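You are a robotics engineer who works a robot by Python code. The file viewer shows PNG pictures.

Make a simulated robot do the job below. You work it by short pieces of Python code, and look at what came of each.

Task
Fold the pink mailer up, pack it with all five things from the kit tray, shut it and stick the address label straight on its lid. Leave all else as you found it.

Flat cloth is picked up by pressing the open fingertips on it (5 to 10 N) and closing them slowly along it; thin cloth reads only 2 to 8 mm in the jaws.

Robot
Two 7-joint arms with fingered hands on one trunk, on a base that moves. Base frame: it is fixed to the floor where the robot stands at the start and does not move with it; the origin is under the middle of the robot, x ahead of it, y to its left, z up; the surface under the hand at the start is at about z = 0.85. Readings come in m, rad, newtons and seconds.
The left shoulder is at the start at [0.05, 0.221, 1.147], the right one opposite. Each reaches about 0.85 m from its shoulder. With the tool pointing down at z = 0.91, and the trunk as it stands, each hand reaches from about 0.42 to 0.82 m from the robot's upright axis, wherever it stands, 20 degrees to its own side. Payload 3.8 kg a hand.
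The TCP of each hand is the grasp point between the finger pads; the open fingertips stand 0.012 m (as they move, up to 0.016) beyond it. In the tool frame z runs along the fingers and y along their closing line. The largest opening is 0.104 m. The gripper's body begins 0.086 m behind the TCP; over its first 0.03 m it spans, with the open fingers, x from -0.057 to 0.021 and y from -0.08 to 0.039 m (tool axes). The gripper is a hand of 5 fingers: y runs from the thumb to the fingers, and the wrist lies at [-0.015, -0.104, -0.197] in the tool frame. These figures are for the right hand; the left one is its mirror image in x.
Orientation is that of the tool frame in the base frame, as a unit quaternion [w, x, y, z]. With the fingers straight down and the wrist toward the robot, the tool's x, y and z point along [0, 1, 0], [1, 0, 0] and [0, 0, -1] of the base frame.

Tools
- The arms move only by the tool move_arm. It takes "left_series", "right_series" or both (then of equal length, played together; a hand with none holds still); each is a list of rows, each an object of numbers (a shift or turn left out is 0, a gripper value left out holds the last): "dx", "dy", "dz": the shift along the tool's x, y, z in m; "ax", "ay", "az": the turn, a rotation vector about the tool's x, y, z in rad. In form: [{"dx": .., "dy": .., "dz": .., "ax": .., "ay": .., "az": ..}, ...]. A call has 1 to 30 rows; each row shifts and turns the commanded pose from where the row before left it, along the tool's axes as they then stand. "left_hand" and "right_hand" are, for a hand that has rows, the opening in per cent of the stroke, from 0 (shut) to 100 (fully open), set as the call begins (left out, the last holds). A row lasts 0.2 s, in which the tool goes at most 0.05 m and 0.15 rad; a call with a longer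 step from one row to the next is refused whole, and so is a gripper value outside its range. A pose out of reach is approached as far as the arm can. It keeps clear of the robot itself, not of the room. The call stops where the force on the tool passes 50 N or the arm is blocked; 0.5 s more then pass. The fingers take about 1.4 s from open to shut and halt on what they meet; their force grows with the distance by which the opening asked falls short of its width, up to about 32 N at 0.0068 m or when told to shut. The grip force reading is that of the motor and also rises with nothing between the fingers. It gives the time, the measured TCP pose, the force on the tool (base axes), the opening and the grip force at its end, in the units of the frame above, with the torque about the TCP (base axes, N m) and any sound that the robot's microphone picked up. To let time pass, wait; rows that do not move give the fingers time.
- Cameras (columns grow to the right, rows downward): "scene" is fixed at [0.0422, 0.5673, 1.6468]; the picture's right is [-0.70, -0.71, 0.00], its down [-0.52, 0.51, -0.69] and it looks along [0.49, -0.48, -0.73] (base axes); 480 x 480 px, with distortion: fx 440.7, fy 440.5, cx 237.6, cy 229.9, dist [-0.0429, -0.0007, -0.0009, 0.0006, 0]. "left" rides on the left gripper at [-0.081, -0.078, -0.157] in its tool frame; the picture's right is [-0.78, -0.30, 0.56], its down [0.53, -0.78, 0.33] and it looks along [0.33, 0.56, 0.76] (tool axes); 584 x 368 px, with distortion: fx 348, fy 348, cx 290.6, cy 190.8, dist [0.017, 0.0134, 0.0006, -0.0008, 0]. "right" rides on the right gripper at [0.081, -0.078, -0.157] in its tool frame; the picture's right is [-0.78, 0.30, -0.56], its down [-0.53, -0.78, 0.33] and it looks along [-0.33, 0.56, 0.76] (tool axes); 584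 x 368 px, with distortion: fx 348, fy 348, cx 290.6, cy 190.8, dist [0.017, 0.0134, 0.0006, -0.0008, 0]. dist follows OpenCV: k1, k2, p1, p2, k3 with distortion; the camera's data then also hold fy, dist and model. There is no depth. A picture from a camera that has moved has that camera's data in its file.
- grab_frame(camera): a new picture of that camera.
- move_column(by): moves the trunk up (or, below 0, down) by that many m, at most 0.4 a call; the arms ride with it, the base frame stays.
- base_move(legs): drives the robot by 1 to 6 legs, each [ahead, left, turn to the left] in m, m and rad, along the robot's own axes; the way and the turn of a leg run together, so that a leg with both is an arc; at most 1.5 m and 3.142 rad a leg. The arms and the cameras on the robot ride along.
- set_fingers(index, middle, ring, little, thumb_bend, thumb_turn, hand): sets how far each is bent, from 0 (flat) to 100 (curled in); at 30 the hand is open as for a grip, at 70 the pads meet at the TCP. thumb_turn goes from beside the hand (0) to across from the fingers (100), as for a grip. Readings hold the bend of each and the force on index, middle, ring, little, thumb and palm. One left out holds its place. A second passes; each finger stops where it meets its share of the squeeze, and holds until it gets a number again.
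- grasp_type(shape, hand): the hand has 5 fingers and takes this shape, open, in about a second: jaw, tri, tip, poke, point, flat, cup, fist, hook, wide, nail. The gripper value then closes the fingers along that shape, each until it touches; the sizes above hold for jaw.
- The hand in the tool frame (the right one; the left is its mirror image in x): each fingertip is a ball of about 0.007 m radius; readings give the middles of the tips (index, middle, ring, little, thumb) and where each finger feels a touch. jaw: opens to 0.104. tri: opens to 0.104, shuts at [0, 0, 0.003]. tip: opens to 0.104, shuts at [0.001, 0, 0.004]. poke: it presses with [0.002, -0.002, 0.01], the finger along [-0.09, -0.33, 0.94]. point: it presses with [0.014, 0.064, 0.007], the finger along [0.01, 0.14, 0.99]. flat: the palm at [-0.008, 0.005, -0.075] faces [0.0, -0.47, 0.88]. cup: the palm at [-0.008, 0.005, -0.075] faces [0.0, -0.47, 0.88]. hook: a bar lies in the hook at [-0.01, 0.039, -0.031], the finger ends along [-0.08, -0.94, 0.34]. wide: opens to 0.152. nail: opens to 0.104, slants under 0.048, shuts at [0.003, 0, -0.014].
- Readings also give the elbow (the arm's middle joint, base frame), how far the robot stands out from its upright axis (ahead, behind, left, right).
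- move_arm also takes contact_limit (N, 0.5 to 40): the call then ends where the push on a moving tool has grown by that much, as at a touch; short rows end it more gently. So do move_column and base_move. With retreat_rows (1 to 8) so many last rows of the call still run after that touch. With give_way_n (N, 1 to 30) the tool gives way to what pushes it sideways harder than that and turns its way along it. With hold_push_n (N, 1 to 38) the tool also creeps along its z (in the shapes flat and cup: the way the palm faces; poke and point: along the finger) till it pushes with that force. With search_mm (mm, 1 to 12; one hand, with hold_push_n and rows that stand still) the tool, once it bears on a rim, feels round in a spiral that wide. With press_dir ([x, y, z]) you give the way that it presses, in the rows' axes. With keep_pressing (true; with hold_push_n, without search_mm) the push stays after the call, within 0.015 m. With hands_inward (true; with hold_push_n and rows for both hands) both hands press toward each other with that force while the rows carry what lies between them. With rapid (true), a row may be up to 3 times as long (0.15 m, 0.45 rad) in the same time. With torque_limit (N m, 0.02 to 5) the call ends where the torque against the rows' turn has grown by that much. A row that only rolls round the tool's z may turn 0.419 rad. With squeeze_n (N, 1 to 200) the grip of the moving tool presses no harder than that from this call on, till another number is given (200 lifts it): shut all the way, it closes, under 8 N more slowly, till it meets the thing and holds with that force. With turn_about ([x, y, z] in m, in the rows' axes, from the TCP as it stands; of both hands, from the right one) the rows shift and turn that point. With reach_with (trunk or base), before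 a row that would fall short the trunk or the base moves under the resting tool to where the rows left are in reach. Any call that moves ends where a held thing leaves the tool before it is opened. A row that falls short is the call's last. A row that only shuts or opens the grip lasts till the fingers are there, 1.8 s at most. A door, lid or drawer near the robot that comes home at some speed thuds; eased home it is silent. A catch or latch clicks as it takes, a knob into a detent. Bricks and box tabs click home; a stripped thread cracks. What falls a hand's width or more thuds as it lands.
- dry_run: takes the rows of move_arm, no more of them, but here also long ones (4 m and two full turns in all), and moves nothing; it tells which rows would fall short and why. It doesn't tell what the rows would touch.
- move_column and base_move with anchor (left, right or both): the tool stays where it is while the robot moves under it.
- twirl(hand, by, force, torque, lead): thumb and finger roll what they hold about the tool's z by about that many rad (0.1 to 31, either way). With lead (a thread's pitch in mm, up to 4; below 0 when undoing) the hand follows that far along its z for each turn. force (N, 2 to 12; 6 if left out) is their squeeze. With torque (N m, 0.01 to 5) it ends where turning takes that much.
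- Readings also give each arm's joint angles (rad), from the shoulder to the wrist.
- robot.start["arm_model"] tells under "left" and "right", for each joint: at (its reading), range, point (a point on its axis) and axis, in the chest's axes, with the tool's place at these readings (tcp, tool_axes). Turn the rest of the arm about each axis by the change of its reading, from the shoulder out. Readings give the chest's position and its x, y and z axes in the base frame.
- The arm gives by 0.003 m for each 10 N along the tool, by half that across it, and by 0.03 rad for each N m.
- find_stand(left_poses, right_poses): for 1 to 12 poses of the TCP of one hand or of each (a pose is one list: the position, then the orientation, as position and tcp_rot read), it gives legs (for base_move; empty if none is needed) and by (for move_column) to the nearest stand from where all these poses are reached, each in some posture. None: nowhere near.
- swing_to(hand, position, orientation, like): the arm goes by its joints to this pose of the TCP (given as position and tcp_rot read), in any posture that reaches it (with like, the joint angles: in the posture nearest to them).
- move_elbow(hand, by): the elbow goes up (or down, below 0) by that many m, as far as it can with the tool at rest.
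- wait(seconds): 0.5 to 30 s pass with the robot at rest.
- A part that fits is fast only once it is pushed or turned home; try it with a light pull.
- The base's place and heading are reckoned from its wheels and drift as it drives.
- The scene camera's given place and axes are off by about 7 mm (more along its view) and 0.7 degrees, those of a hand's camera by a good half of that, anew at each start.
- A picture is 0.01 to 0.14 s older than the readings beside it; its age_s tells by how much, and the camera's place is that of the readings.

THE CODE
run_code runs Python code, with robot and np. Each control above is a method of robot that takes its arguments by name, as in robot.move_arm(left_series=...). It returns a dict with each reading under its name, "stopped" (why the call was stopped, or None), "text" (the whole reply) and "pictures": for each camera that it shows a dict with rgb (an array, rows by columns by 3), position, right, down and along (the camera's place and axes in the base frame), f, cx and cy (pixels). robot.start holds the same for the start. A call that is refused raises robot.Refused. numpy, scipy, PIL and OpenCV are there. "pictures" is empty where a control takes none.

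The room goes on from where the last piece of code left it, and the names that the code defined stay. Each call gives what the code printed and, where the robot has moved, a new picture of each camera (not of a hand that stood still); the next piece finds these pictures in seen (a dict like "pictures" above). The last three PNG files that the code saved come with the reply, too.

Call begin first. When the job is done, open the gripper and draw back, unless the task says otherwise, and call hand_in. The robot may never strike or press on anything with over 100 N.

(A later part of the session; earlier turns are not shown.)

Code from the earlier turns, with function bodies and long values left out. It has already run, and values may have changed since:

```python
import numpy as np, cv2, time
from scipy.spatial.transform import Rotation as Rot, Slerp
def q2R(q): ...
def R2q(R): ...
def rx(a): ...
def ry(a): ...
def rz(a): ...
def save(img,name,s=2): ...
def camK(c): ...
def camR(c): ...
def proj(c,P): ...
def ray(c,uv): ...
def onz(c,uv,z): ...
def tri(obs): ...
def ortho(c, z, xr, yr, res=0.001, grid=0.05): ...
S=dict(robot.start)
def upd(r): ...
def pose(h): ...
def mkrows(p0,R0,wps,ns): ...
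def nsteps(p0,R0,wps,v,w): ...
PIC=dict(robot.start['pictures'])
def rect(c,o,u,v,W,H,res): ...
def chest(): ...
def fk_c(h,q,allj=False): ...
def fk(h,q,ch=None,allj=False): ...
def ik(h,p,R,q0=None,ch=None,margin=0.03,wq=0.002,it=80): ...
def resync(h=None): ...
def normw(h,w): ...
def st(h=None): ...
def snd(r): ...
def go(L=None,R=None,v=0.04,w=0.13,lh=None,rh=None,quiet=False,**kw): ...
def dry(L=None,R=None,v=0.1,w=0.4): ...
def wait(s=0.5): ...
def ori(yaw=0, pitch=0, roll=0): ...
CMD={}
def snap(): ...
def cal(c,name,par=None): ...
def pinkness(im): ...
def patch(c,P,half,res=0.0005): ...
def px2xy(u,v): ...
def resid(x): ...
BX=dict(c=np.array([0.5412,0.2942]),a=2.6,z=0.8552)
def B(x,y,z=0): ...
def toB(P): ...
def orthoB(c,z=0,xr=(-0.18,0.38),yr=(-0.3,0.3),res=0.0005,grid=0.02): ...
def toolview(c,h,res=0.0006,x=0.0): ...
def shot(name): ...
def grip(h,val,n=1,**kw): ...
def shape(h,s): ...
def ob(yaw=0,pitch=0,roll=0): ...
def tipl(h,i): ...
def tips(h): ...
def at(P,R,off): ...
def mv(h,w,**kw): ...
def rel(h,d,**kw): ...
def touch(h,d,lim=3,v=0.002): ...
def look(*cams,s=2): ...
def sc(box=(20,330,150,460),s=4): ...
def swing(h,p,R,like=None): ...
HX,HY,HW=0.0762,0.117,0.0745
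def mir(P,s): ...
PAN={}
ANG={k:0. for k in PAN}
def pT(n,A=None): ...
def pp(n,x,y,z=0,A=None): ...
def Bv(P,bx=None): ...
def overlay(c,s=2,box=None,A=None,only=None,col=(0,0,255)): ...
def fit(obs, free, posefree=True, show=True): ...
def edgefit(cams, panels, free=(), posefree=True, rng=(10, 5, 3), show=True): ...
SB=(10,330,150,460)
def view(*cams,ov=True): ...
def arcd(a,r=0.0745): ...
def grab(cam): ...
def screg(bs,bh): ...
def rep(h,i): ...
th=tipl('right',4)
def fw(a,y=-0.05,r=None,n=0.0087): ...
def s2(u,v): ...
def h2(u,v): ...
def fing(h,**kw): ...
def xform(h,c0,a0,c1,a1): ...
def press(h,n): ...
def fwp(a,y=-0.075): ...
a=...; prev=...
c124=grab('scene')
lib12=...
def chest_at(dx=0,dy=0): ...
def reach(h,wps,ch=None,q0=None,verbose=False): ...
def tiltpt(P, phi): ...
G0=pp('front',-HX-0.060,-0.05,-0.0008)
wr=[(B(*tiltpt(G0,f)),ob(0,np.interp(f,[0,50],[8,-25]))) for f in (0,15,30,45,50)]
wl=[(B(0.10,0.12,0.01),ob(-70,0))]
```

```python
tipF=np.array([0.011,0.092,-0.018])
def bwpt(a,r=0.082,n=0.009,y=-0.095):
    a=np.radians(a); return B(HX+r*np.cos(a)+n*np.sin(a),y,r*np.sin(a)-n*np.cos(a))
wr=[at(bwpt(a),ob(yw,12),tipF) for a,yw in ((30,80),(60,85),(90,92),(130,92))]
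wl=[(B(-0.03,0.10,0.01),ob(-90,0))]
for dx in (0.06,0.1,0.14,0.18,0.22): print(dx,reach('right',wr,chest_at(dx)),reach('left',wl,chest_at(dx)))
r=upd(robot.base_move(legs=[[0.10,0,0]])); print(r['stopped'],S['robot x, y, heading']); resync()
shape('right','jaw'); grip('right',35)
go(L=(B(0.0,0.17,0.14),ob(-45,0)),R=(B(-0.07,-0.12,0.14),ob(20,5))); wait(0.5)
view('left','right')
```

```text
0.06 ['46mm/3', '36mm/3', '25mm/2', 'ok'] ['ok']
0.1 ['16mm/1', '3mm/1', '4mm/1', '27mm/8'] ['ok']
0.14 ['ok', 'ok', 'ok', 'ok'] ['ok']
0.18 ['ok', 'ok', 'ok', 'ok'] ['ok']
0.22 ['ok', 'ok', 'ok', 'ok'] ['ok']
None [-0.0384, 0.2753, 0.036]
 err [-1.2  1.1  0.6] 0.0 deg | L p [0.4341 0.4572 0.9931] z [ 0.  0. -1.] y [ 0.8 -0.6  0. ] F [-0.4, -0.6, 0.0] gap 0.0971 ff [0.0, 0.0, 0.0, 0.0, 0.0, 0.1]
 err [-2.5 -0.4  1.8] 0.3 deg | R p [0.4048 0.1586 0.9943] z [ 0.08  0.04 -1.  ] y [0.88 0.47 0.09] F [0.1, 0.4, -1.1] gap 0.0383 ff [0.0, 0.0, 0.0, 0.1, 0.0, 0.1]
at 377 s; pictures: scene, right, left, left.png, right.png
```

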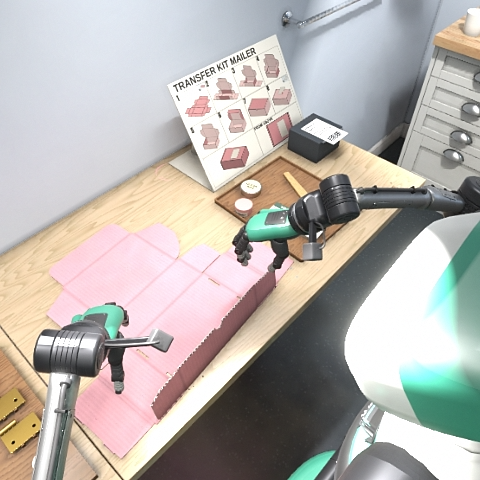

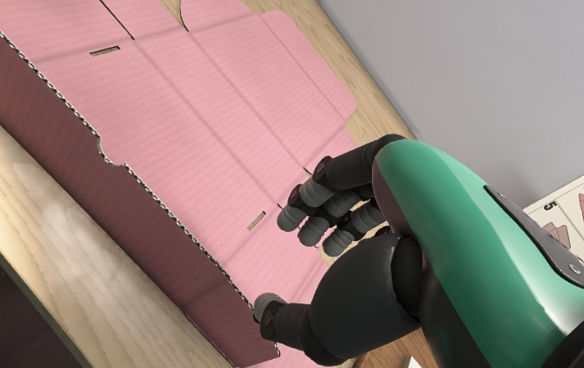

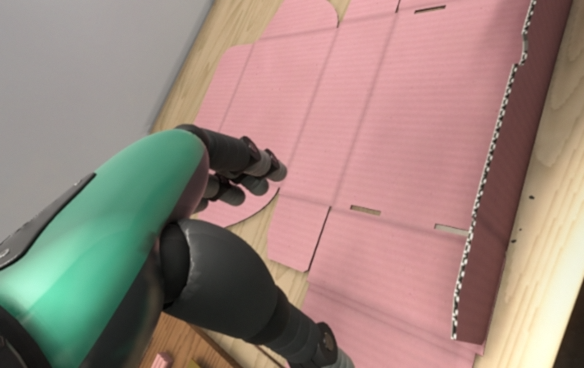

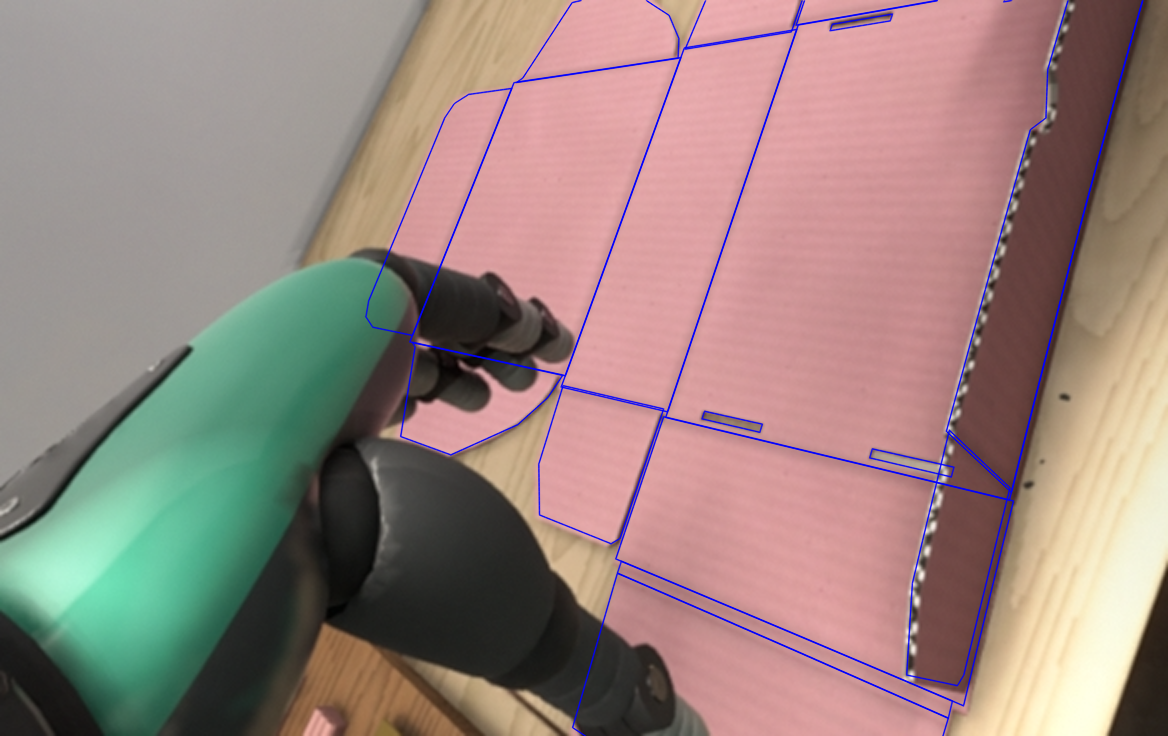

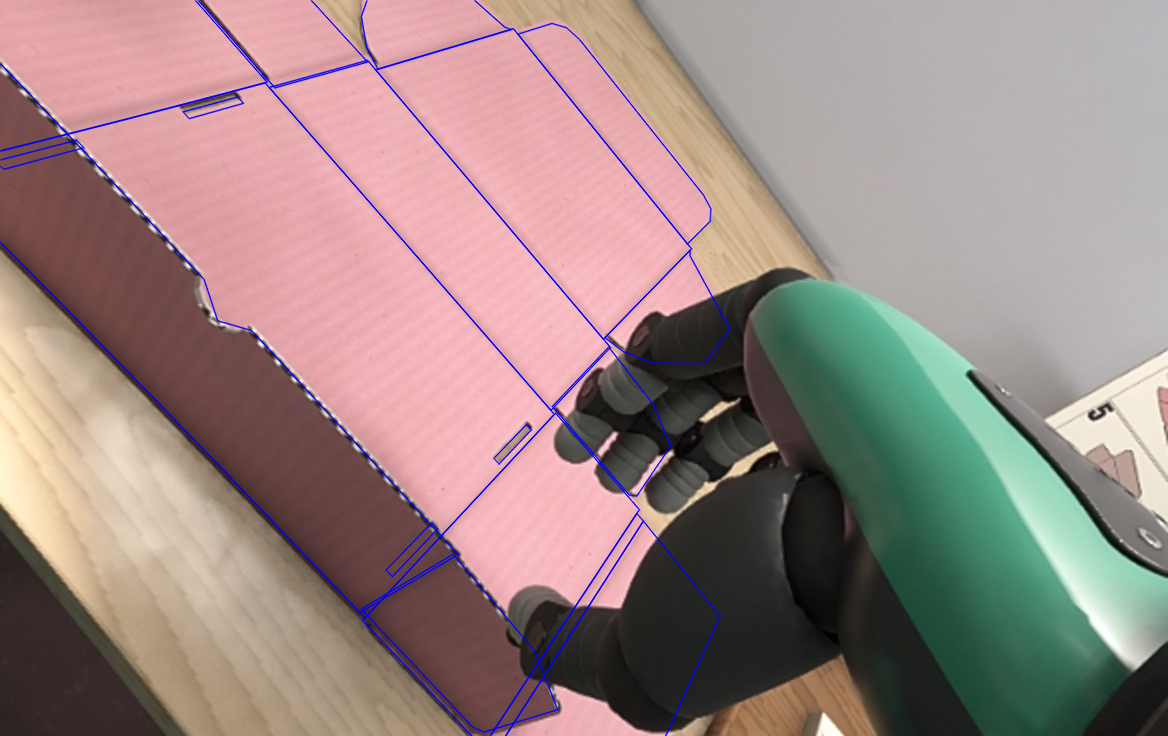

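```python
go(L=[(B(0.103,0.125,0.10),ob(-90,-2)),(B(0.103,0.125,0.028),None)],quiet=True)
touch('left',[0,0,-0.025],lim=3)
press('left',20); wait(0.5); rep('left',1)
G0=pp('front',-HX-0.061,-0.04,-0.0008)
go(R=[(B(*(G0+[0,0,0.05])),ob(0,6)),(B(*G0),ob(0,6))],v=0.02); wait(0.5); print(tips('right'))
r=grip('right',0,n=3,squeeze_n=8); wait(1.0); st('right'); print(S['right_finger_force'],tips('right'))
view('right',ov=False)
```

```text
STOPPED: stopped in row 11 (left hand): the force on the tool changed by as much as was asked; the commanded pose now lies on the row's line, as far along as the tool got
 err [-0.7 -1.1 10.5] 0.5 deg | L p [0.5429 0.4251 0.866 ] z [-0.    0.03 -1.  ] y [ 0.14 -0.99 -0.03] F [-0.3, -0.3, 0.6] gap 0.0971 ff [0.1, 0.8, 0.0, 0.0, 0.0, 0.0]
L p [0.5447 0.4259 0.8626] z [ 0.01 -0.01 -1.  ] y [ 0.15 -0.99  0.01] F [-0.9, 3.3, 19.2] gap 0.0969 ff [0.1, 19.2, 0.1, 0.0, 0.1, 0.1]
L ball [115.3  65.6   7.2] touch [112.4  63.   -0.9] F [ 0.   3.4 19.3] [0.0, 19.0, 0.0, 0.0, 0.1, 0.0]
 err [-3.3 -0.1  2.9] 0.3 deg | R p [0.3941 0.2383 0.9159] z [ 0.11  0.02 -0.99] y [0.98 0.14 0.11] F [-1.1, 0.1, -0.9] gap 0.0383 ff [0.0, 0.0, 0.0, 0.0, 0.0, 0.1]
[[-0.0442 -0.0347  0.0609]
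 [-0.0465 -0.051   0.0606]
 [-0.0462 -0.0684  0.065 ]
 [-0.0453 -0.0839  0.077 ]
 [-0.0973 -0.0402  0.0574]]
R p [0.3968 0.237  0.9159] z [ 0.11  0.01 -0.99] y [0.98 0.14 0.11] F [-0.1, -0.6, 2.2] gap 0.0 ff [1.7, 2.7, 1.5, 2.2, 8.6, 0.1]
8.5 [[-0.0653 -0.0356  0.0614]
 [-0.0661 -0.0532  0.0599]
 [-0.0646 -0.0694  0.064 ]
 [-0.0659 -0.0842  0.0759]
 [-0.0795 -0.0415  0.0586]]
at 394 s; pictures: scene, right, left, right.png
```

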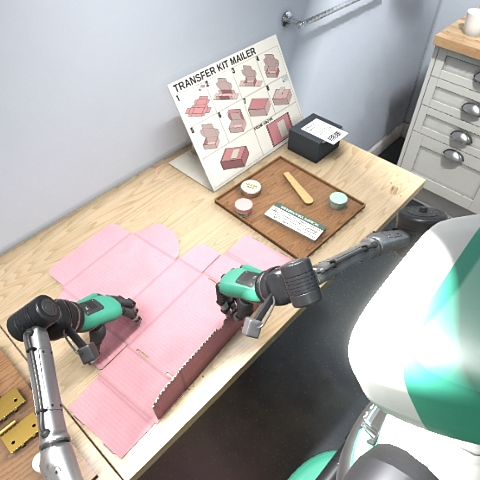

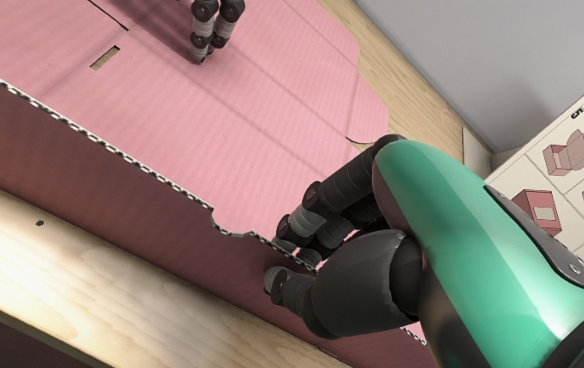

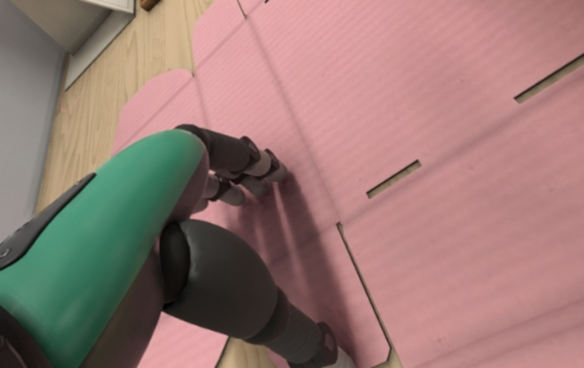

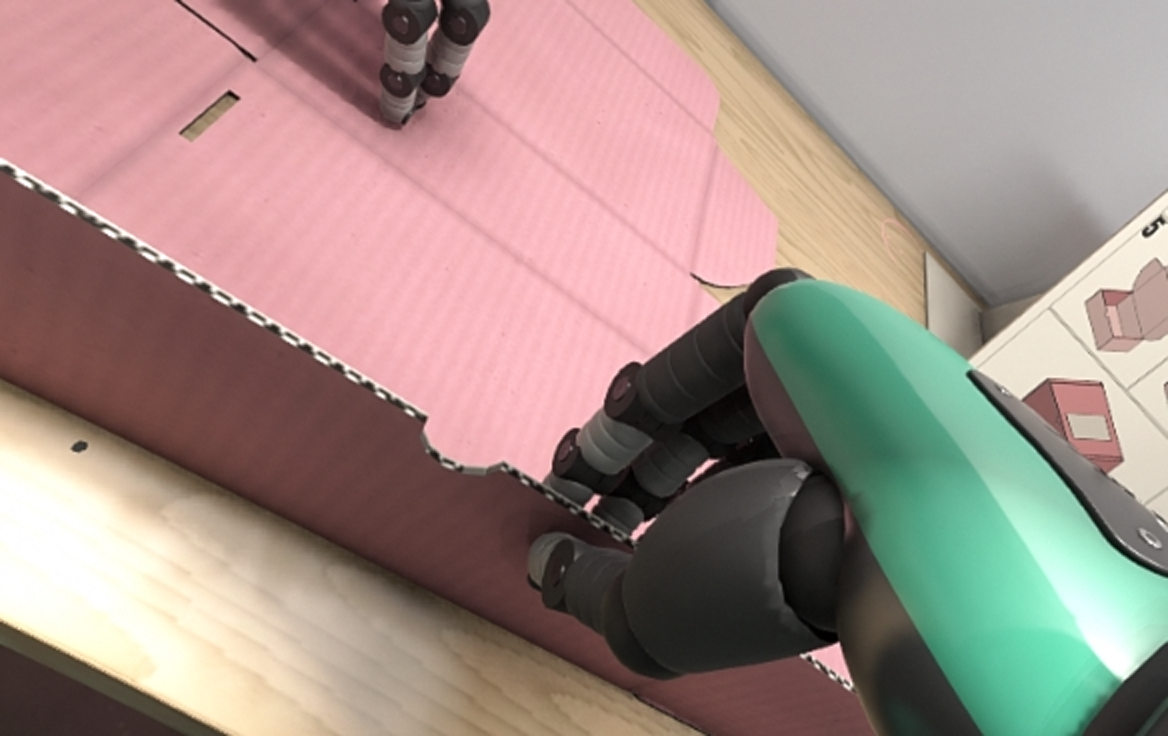

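```python
def tw(f): return (B(*tiltpt(G0,f)),ob(0,np.interp(f,[0,55],[6,-35])))
dry(R=[tw(f) for f in (10,20,30,40,50,55)])
prev=0
for f in (10,20,32,44):
    go(R=[tw(b) for b in np.arange(prev+2,f+0.1,2)],v=0.008,quiet=True); wait(0.5); print(f,end=' '); rep('right',4); rep('left',1); prev=f
    if np.linalg.norm(S['right_mean force'])>8 or S['right_finger forces'][4]<2: break
view('scene',ov=False)
```

```text
every row is in reach
right fingertips at the last pose, as now bent (base frame): [[0.506, 0.26, 1.002], [0.507, 0.242, 1.002], [0.513, 0.226, 1.005], [0.522, 0.212, 1.014], [0.495, 0.252, 1.011]]
10 R ball [-69.3 -40.9  82.9] touch [-63.1 -40.8  80.9] F [-0.8 -1.8 -1.3] [1.9, 2.3, 1.9, 1.6, 8.2, 0.0]
L ball [115.1  64.1   8.7] touch [111.9  60.7   0.9] F [-0.7  4.  19.5] [0.0, 18.9, 0.0, 0.0, 0.1, 0.1]
20 R ball [-53.9 -40.4 105.5] touch [-47.9 -40.4 103.2] F [-1.7 -1.9 -1.4] [1.5, 2.0, 1.6, 2.4, 8.4, 0.1]
L ball [114.6  65.5   8.7] touch [110.6  61.7   1.2] F [-0.7  4.3 20.8] [0.1, 20.0, 0.0, 0.1, 0.0, 0.0]
32 R ball [-28.8 -40.1 128.9] touch [-23.5 -40.3 127.1] F [-2.1 -1.3 -1.1] [1.7, 1.7, 2.2, 2.2, 7.9, 0.0]
L ball [115.   66.2   7.8] touch [111.   62.    1.8] F [-0.5  4.1 19.6] [0.1, 19.8, 0.0, 0.1, 0.0, 0.0]
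44 R ball [  0.4 -40.5 148.2] touch [  4.1 -41.5 143.7] F [-2.4 -1.3 -0.3] [1.7, 1.9, 1.8, 2.7, 8.7, 0.0]
L ball [115.3  66.    8. ] touch [110.6  62.4   1.3] F [-0.1  3.8 19.8] [0.0, 19.4, 0.1, 0.0, 0.0, 0.0]
at 405 s; pictures: scene, right, scene.png
```

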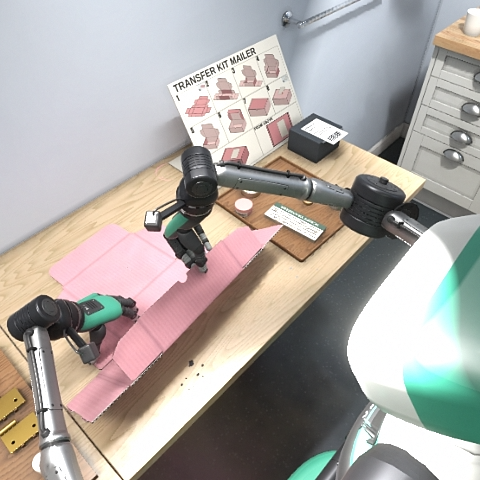

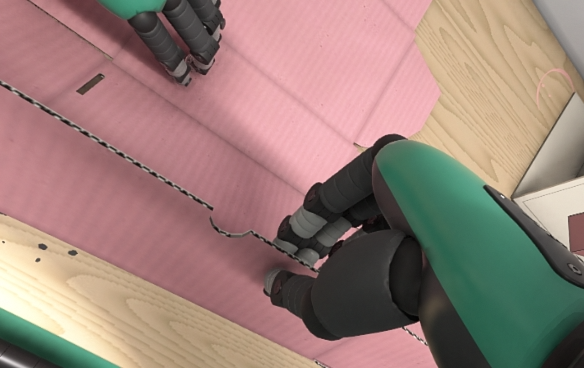

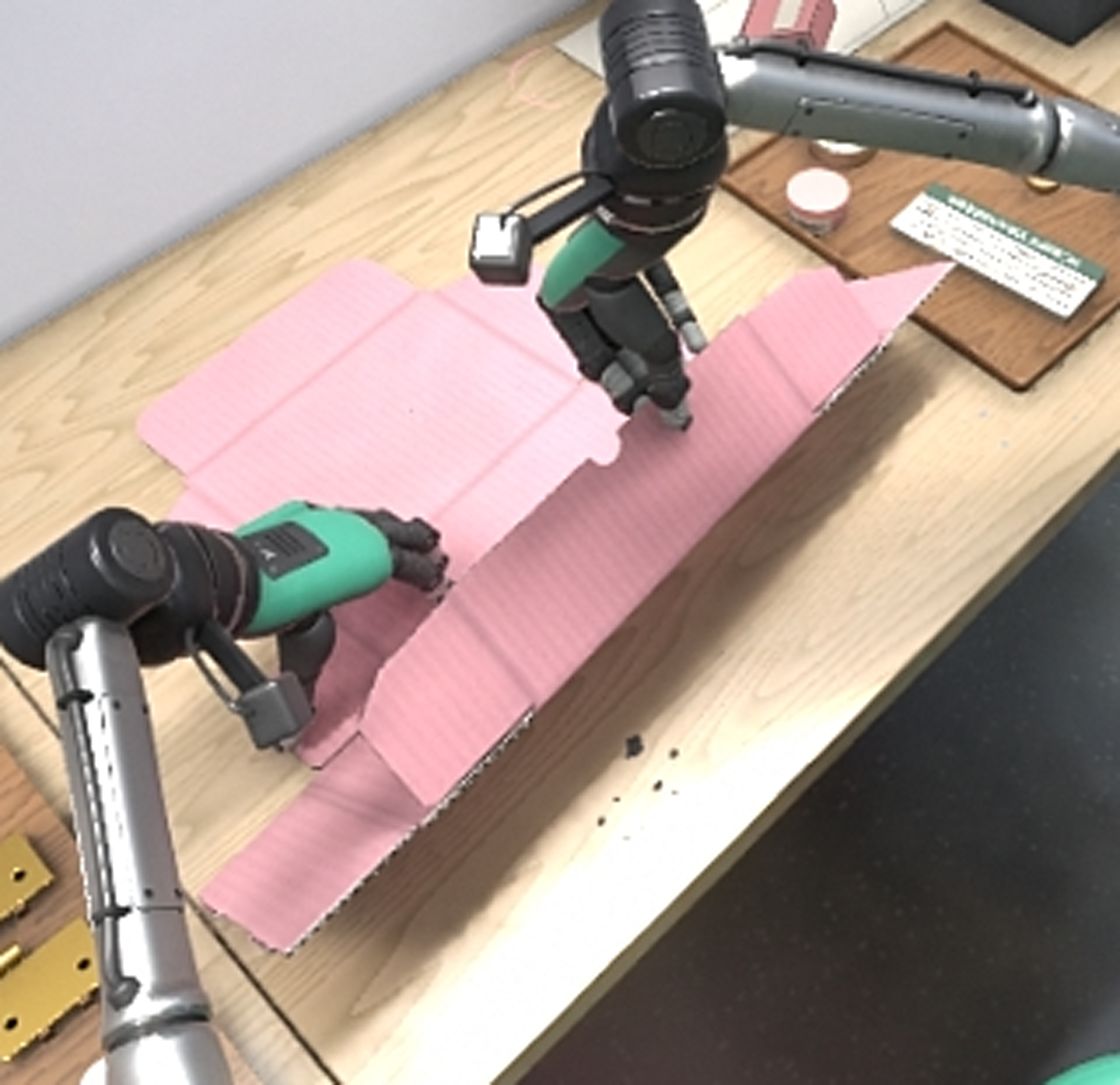

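```python
for f in (50,55):
    go(R=[tw(b) for b in np.linspace(prev+2,f,3)],v=0.008,quiet=True); wait(0.5); print(f,end=' '); rep('right',4); rep('left',1); prev=f
go(R=[tw(b) for b in np.linspace(53,32,9)],v=0.008,quiet=True); wait(0.5); rep('right',4)
# let the back wall rise: lift the left hand straight up and outward, slowly
p,R=CMD['left']
go(L=[(p+[0,0,0.03],R),(p+rz(BX['a'])@[0,0.10,0.07],R),(p+rz(BX['a'])@[0,0.16,0.14],R)],v=0.015,quiet=True); resync('left')
go(R=[tw(b) for b in np.linspace(30,0,13)],v=0.01,quiet=True); wait(0.5); rep('right',4)
ANG['back']=35
view('scene')
```

```text
err [-4.5 -1.8  2.6] 0.1 deg | R p [0.4899 0.2506 1.0048] z [-0.51 -0.07 -0.85] y [ 0.85  0.12 -0.52] F [-2.8, -1.7, -0.7] gap 0.0 ff [1.6, 2.1, 2.2, 2.0, 8.0, 0.0]
50 R ball [ 13.3 -40.7 155.9] touch [ 17.3 -41.1 151. ] F [-1.9 -1.9 -0.3] [1.4, 2.0, 2.3, 1.9, 8.1, 0.0]
L ball [115.3  65.8   7.9] touch [111.4  61.8   1.8] F [-0.   3.4 19.9] [0.0, 19.7, 0.0, 0.0, 0.1, 0.1]
55 R ball [ 29.2 -39.3 159.5] touch [ 32.2 -40.1 154.6] F [-1.6 -1.3  0.3] [1.6, 1.9, 3.2, 1.8, 8.1, 0.1]
L ball [115.3  65.8   7.8] touch [110.5  62.3   1.6] F [ 0.3  3.3 19.9] [0.0, 19.7, 0.1, 0.1, 0.1, 0.0]
R ball [-28.9 -40.4 131.1] touch [-24.6 -40.5 128. ] F [-0.9 -2.6 -0.1] [1.5, 1.9, 2.5, 4.6, 7.2, 0.0]
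 err [ 2.1 -4.7 -5.9] 2.5 deg | L p [0.524  0.5796 0.9967] z [-0.    0.03 -1.  ] y [ 0.14 -0.99 -0.03] F [0.0, -0.5, -0.2] gap 0.097 ff [0.0, 0.0, 0.1, 0.1, 0.0, 0.0]
R ball [-77.5 -41.8  59.2] touch [-71.9 -42.4  59.6] F [ 0.3 -0.4  6.5] [4.4, 3.1, 0.7, 0.4, 8.0, 0.0]
at 421 s; pictures: scene, right, left, scene.png
```

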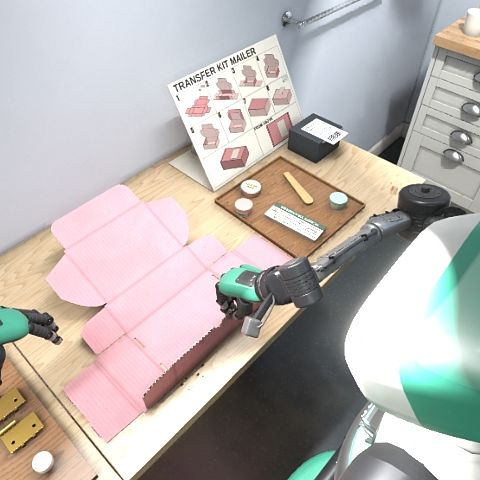

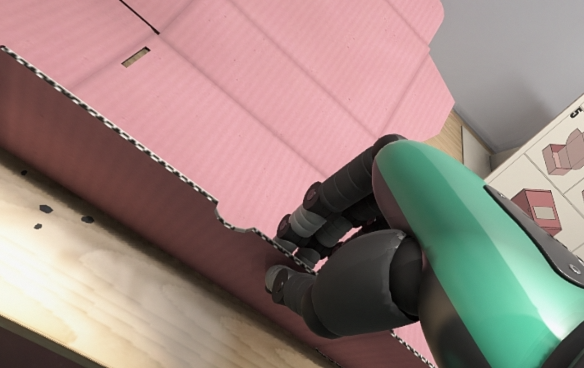

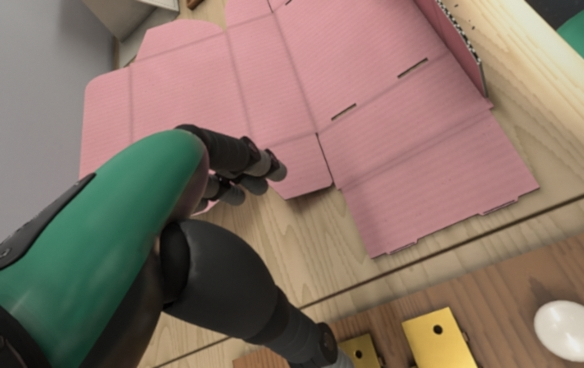

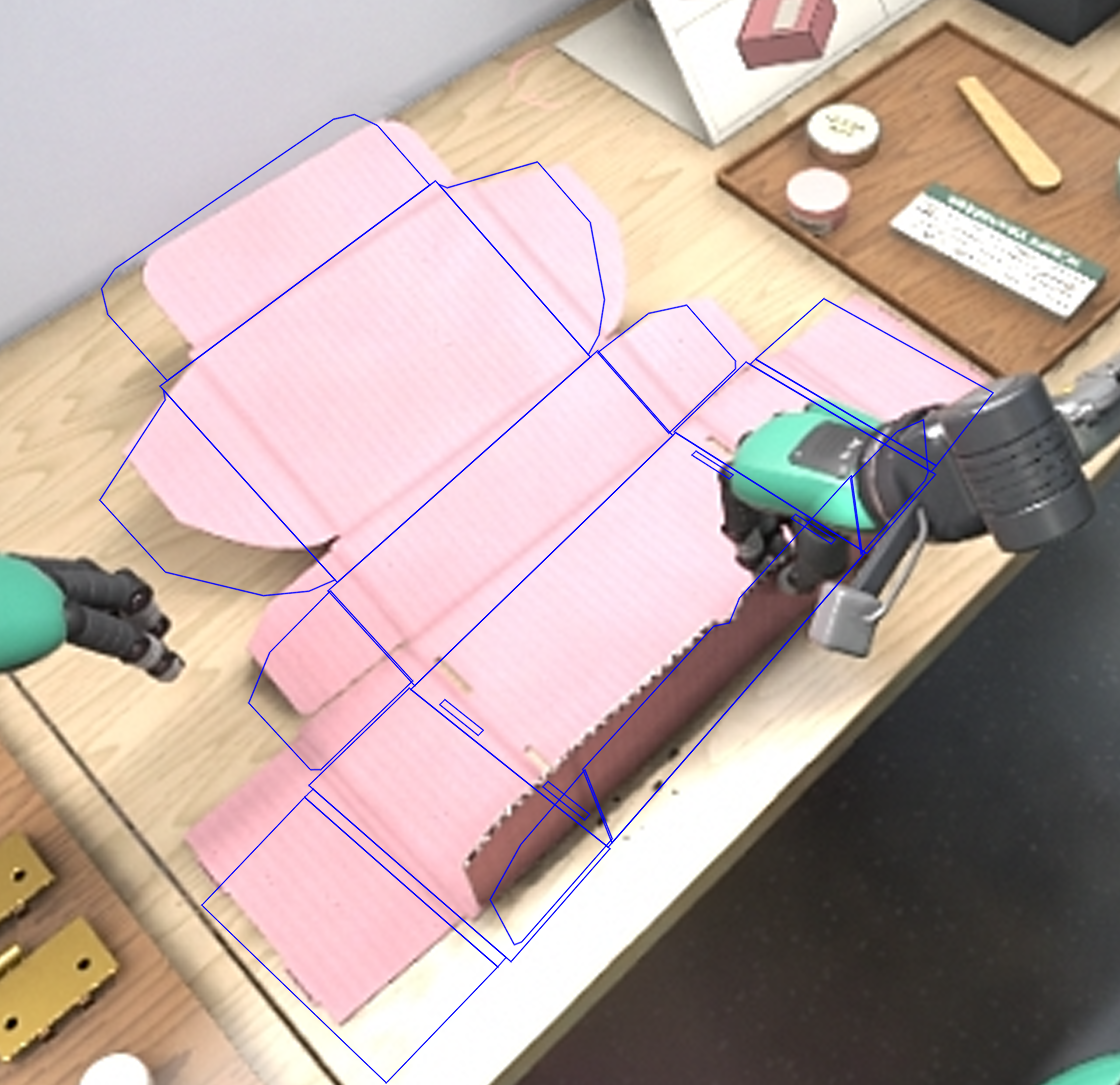

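```python
cs=PIC['scene']
fit([(cs,'lid',.3,-.107,*s2(474,192)),(cs,'lid',.3,.107,*s2(190,362)),(cs,'lid',.15,.107,*s2(340,538)),(cs,'base',HX,HY,*s2(408,645)),(cs,'iL',.0705,.271,*s2(185,838)),(cs,'iL',-.0705,.271,*s2(342,1023)),(cs,'efL',-.132,.186,*s2(465,865)),(cs,'iR',.0705,-.271,*s2(853,296))],['front','back'])
wait(0.5); cr=grab('right'); cl=grab('left'); cs=grab('scene')
edgefit([cs,cl],['lid','tuck','wL','wR','ebL','ebR','iL','iR','sL'],free=['back','lid'],rng=(4,3))
view('left','scene')
```

```text
BX {'c': array([0.4713, 0.2787]), 'a': np.float64(2.365205968887043), 'z': 0.8525} {'front': np.float64(89.6), 'back': np.float64(20.3)} res [2.7 0.6 1.5 0.2 1.1 0.5 0.4 1.2]
BX {'c': array([0.4708, 0.2821]), 'a': np.float64(2.4107468222583712), 'z': 0.8525} {'back': np.float64(28.8), 'lid': np.float64(-5.5)} n 180 med 0.38
at 427 s; pictures: scene, left.png, scene.png
```

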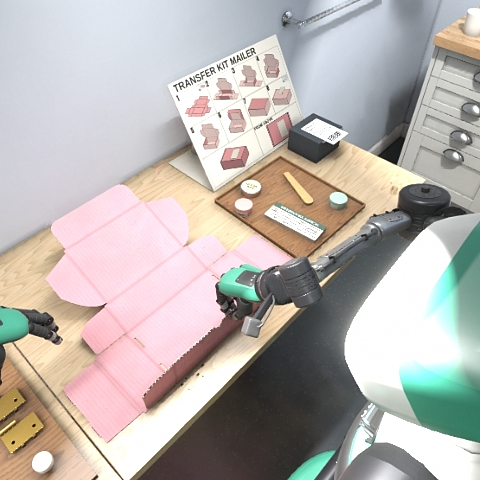

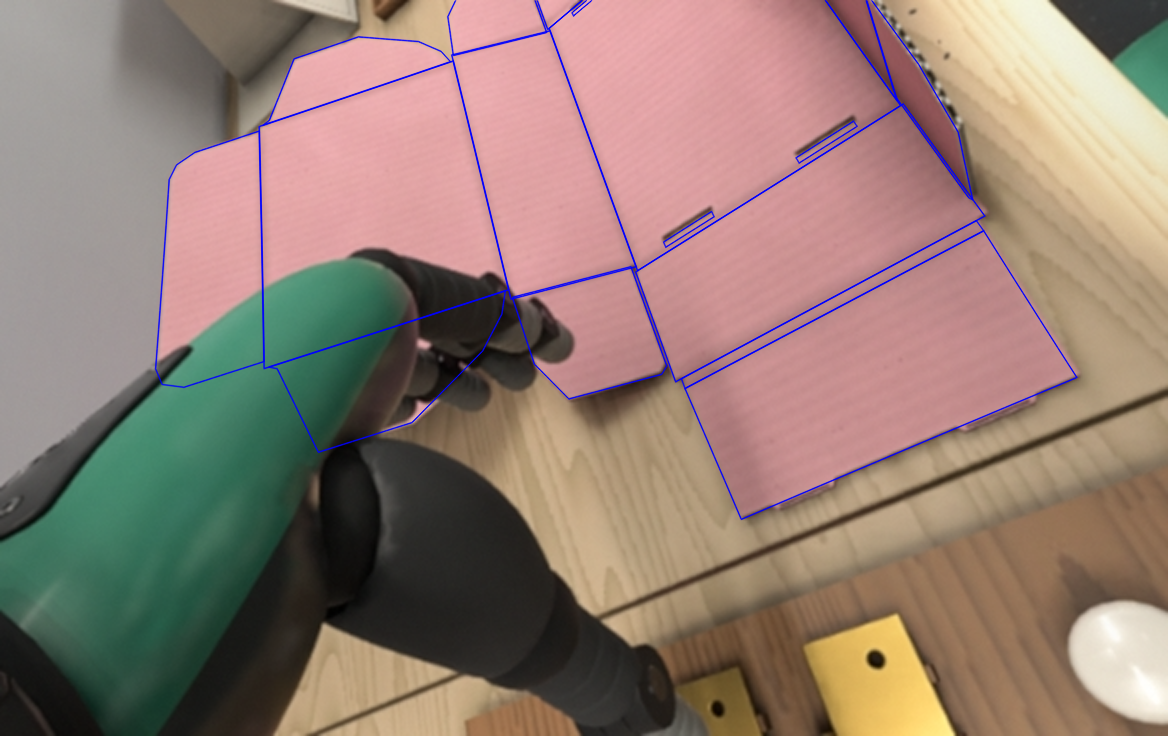

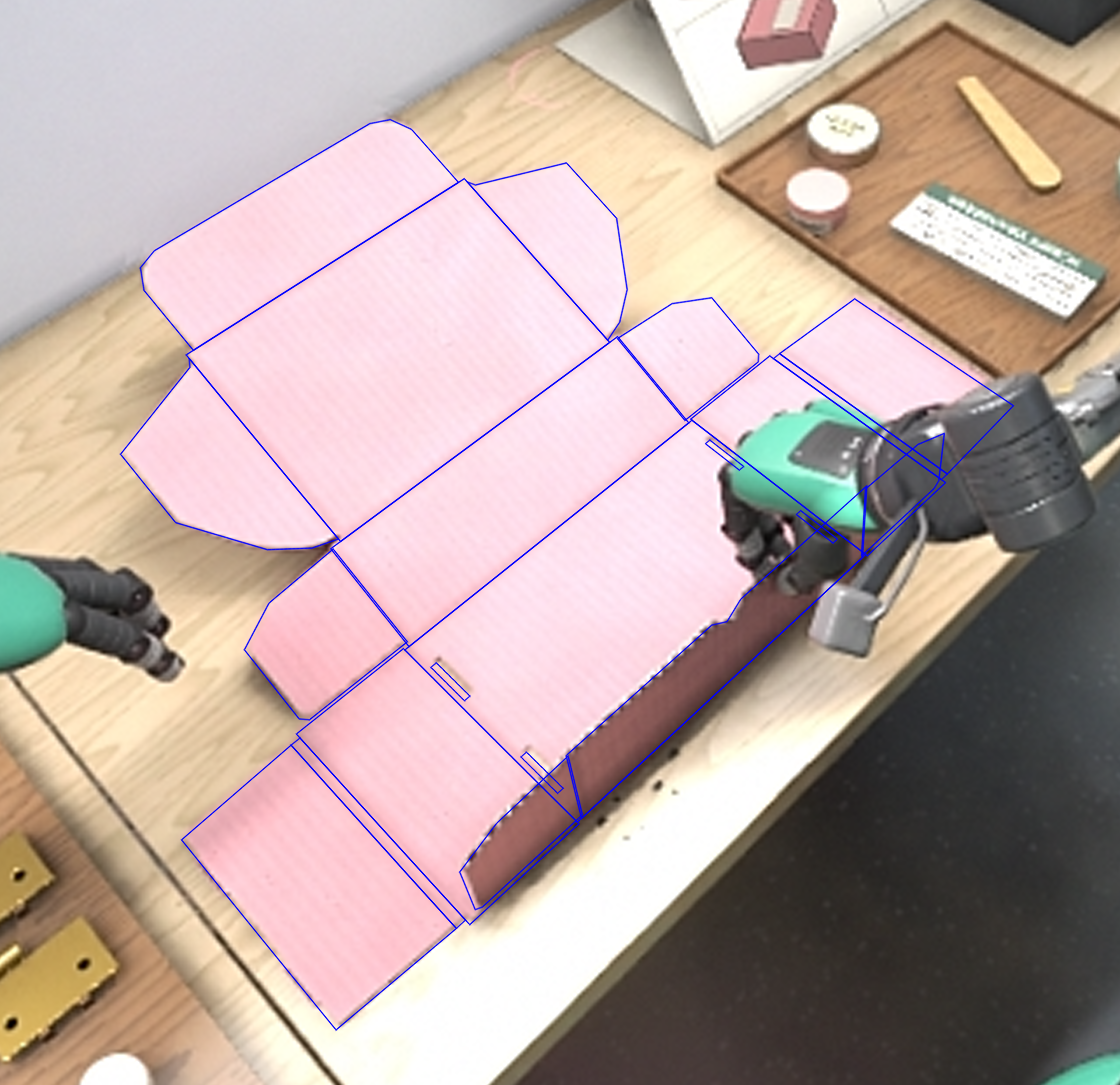

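```python
rel('right',[0,0,0.003],quiet=True)
grip('right',35,n=3,squeeze_n=200)
go(R=[(B(-0.07,-0.05,0.13),ob(0,6)),(B(0.0,-0.17,0.15),ob(50,10))],L=(B(-0.03,0.17,0.15),ob(-75,0)),quiet=True)
shape('right','poke'); fing('right',index=6); wait(1.0); print(S['right_fingertips'],S['right_bend'])
r=upd(robot.base_move(legs=[[0.06,0,0]])); print(r['stopped'],S['robot x, y, heading'],S['stands out']); resync()
wait(0.5)
ANG['front']=95
view('left','scene')
```

```text
[[0.008, 0.0628, 0.0001], [-0.0093, -0.0037, -0.0475], [-0.0244, -0.0082, -0.055], [-0.0372, -0.0094, -0.0615], [0.0064, -0.0025, -0.0412]] [27.0, 93.0, 95.0, 96.0, 100.0, 100.0]
None [0.0127, 0.2763, 0.032] [0.569, 0.361, 0.519, 0.558]
at 443 s; pictures: scene, right, left, left.png, scene.png
```

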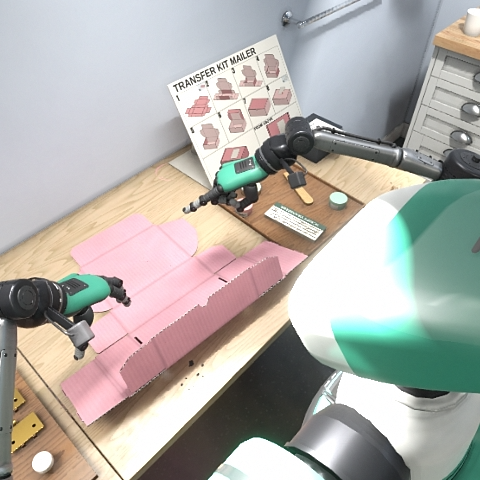

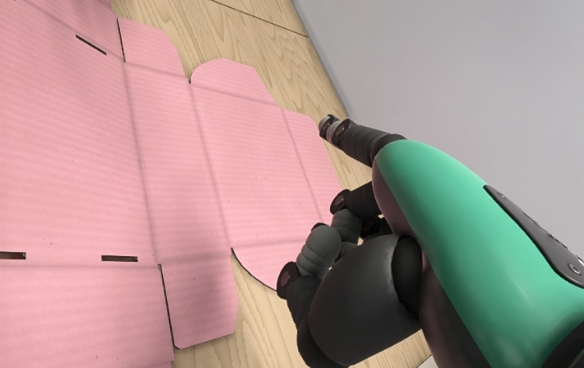

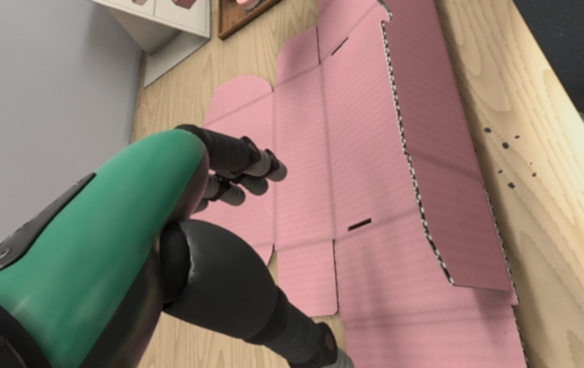

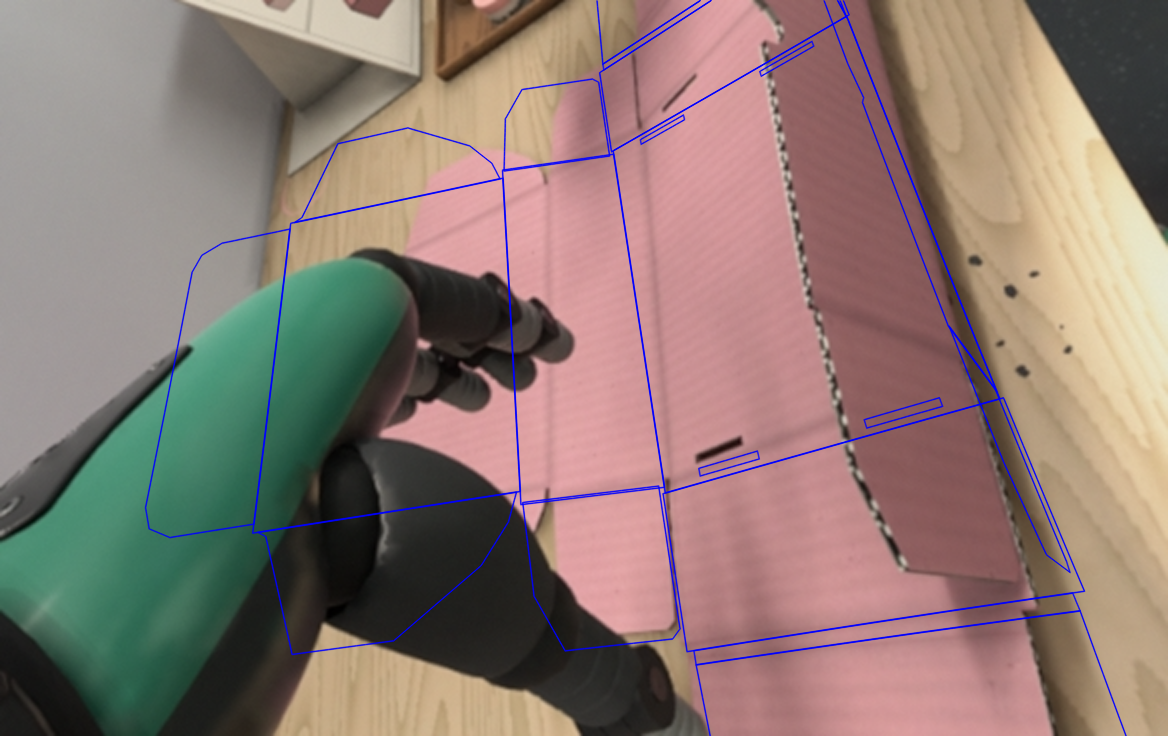

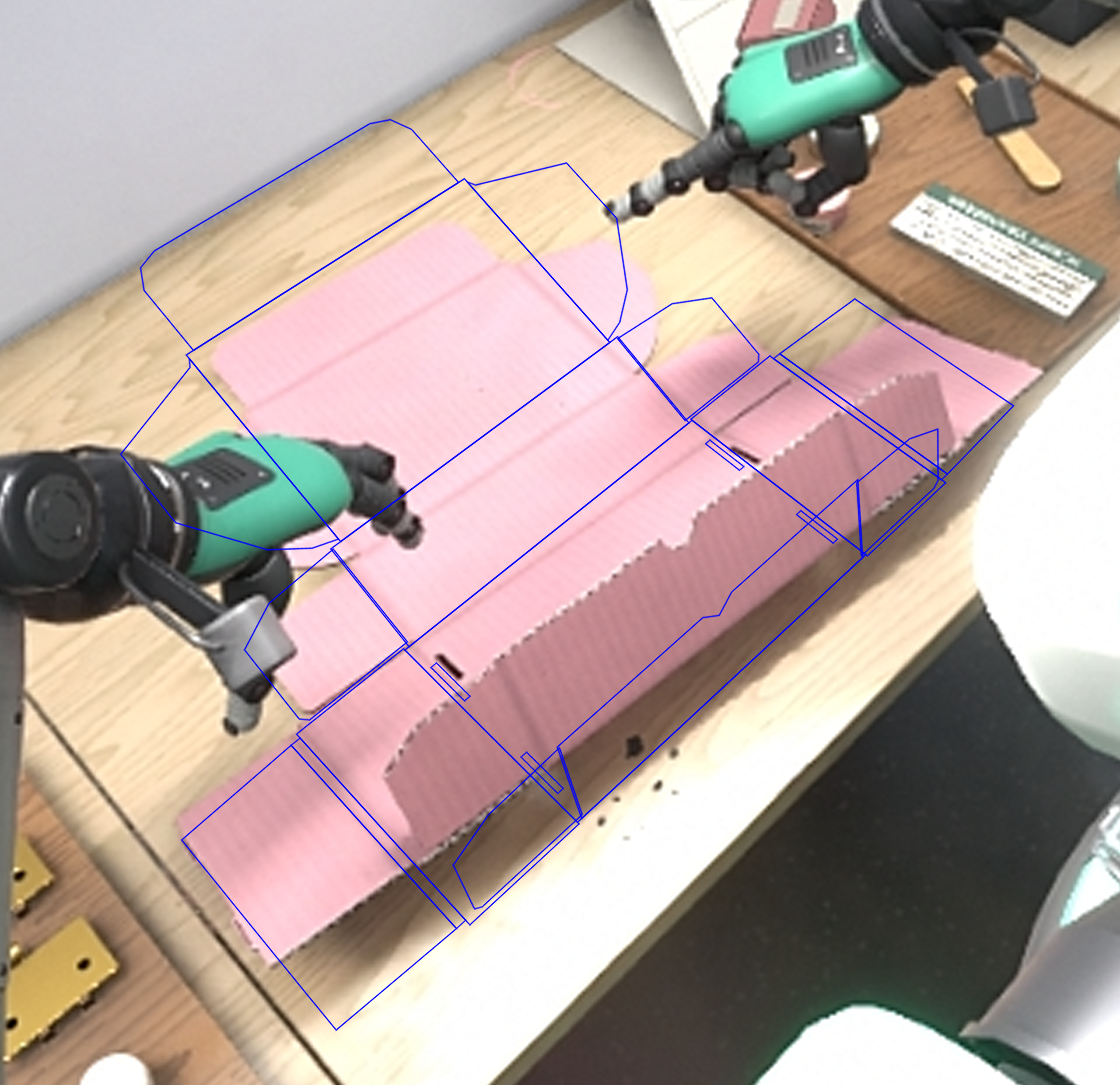

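```python
def pT(n,A=None):
    A=A or ANG; par,hp,hd,o=PAN[n]
    if par is None:
        R=ry(A['base']); p=np.array([HX,0,0]); return R,p-R@p
    R,t=pT(par,A); Rh=Rot.from_rotvec(np.radians(A[n])*np.array([hd[0],hd[1],0.])).as_matrix(); p=np.array([hp[0],hp[1],0.])
    return R@Rh,R@(p-Rh@p)+t
cs=PIC['scene']; cl=PIC['left']; ANG.update(base=28,lid=0)
fit([(cs,'lid',.15,-.107,*s2(638,372)),(cs,'lid',.3,-.107,*s2(506,262)),(cs,'iL',.0705,.271,*s2(180,822)),(cs,'iL',-.0705,.271,*s2(272,965)),(cs,'efL',-.132,.186,*s2(385,775)),(cs,'efR',-.132,-.186,*s2(937,375)),(cs,'iR',.0705,-.271,*s2(905,318)),(cs,'iR',-.0705,-.271,*s2(1041,371)),(cs,'front',-.151,.011,*s2(660,541))],['front','back','base'])
bs=dict(BX)
fit([(cl,'lid',.15,-.107,*h2(546,183)),(cl,'lid',.15,.107,*h2(548,489)),(cl,'base',HX,HY,*h2(667,479)),(cl,'base',HX,-HY,*h2(640,128)),(cl,'efL',-.132,.186,*h2(903,568)),(cl,'front',-.151,.011,*h2(765,45))],[])
screg(bs,dict(BX)); print(S['right_fingertips'])
```

```text
BX {'c': array([0.4575, 0.2827]), 'a': np.float64(-2.2148576672026303), 'z': 0.8525} {'front': np.float64(89.0), 'back': np.float64(23.8), 'base': np.float64(23.6)} res [1.7 1.6 0.6 0.1 0.7 0.8 2.8 1.  0.5]
BX {'c': array([0.4568, 0.2838]), 'a': np.float64(-2.3038472722796524), 'z': 0.8525} {} res [2.8 2.8 2.7 1.7 1.2 2.9]
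[[0.0104, 0.0894, -0.0161], [-0.0093, -0.0037, -0.0475], [-0.0244, -0.0082, -0.055], [-0.0372, -0.0094, -0.0615], [0.0064, -0.0025, -0.0412]]
at 443 s; pictures: none, as the robot has not moved
```

```python
go(L=[(B(0.022,0.10,0.13),ob(-90,0)),(B(0.022,0.10,0.05),None)],quiet=True)
go(L=(B(0.020,0.10,0.018),None),v=0.005,quiet=True)
touch('left',[0,0,-0.015],lim=3)
press('left',20); wait(0.5); rep('left',1)
ANG['base']=0; ANG['lid']=-3
tipF=tipl('right',0)
go(R=at(B(0.15,-0.19,0.11),ob(80,5),tipF)); wait(0.5)
cs=grab('scene'); cr=grab('right')
edgefit([cs,cr],['lid','tuck','wL','wR','ebL','ebR','iL','iR','sL','sR'],free=['back','lid'],rng=(8,4,3))
view('right','scene')
```

```text
STOPPED: stopped in row 6 (left hand): the force on the tool changed by as much as was asked; the commanded pose now lies on the row's line, as far along as the tool got
 err [-0.2  0.7  9.2] 0.3 deg | L p [0.4806 0.3836 0.8647] z [ 0. -0. -1.] y [-0.04 -1.    0.  ] F [0.6, 0.6, 2.3] gap 0.097 ff [0.1, 1.4, 0.1, 0.1, 0.0, 0.1]
L p [0.4808 0.383  0.8617] z [ 0.02 -0.04 -1.  ] y [-0.04 -1.    0.04] F [-1.1, 3.4, 19.2] gap 0.097 ff [0.0, 18.5, 0.0, 0.1, 1.0, 0.0]
L ball [31.1 41.8  7.9] touch [26.7 39.2  0.5] F [-1.   4.2 19.9] [0.0, 18.9, 0.1, 0.0, 0.7, 0.0]
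 err [-0.3  1.6  1.5] 0.3 deg | R p [ 0.5898 -0.0006  0.9382] z [ 0.02  0.09 -1.  ] y [0.21 0.97 0.09] F [0.2, 0.4, 0.2] gap 0.0808 ff [0.0, 0.1, 0.1, 0.0, 0.0, 0.0]
BX {'c': array([0.4564, 0.2856]), 'a': np.float64(-2.4633227829788438), 'z': 0.8525} {'back': np.float64(26.9), 'lid': np.float64(-5.5)} n 150 med 0.33
at 458 s; pictures: scene, right, left, right.png, scene.png
```

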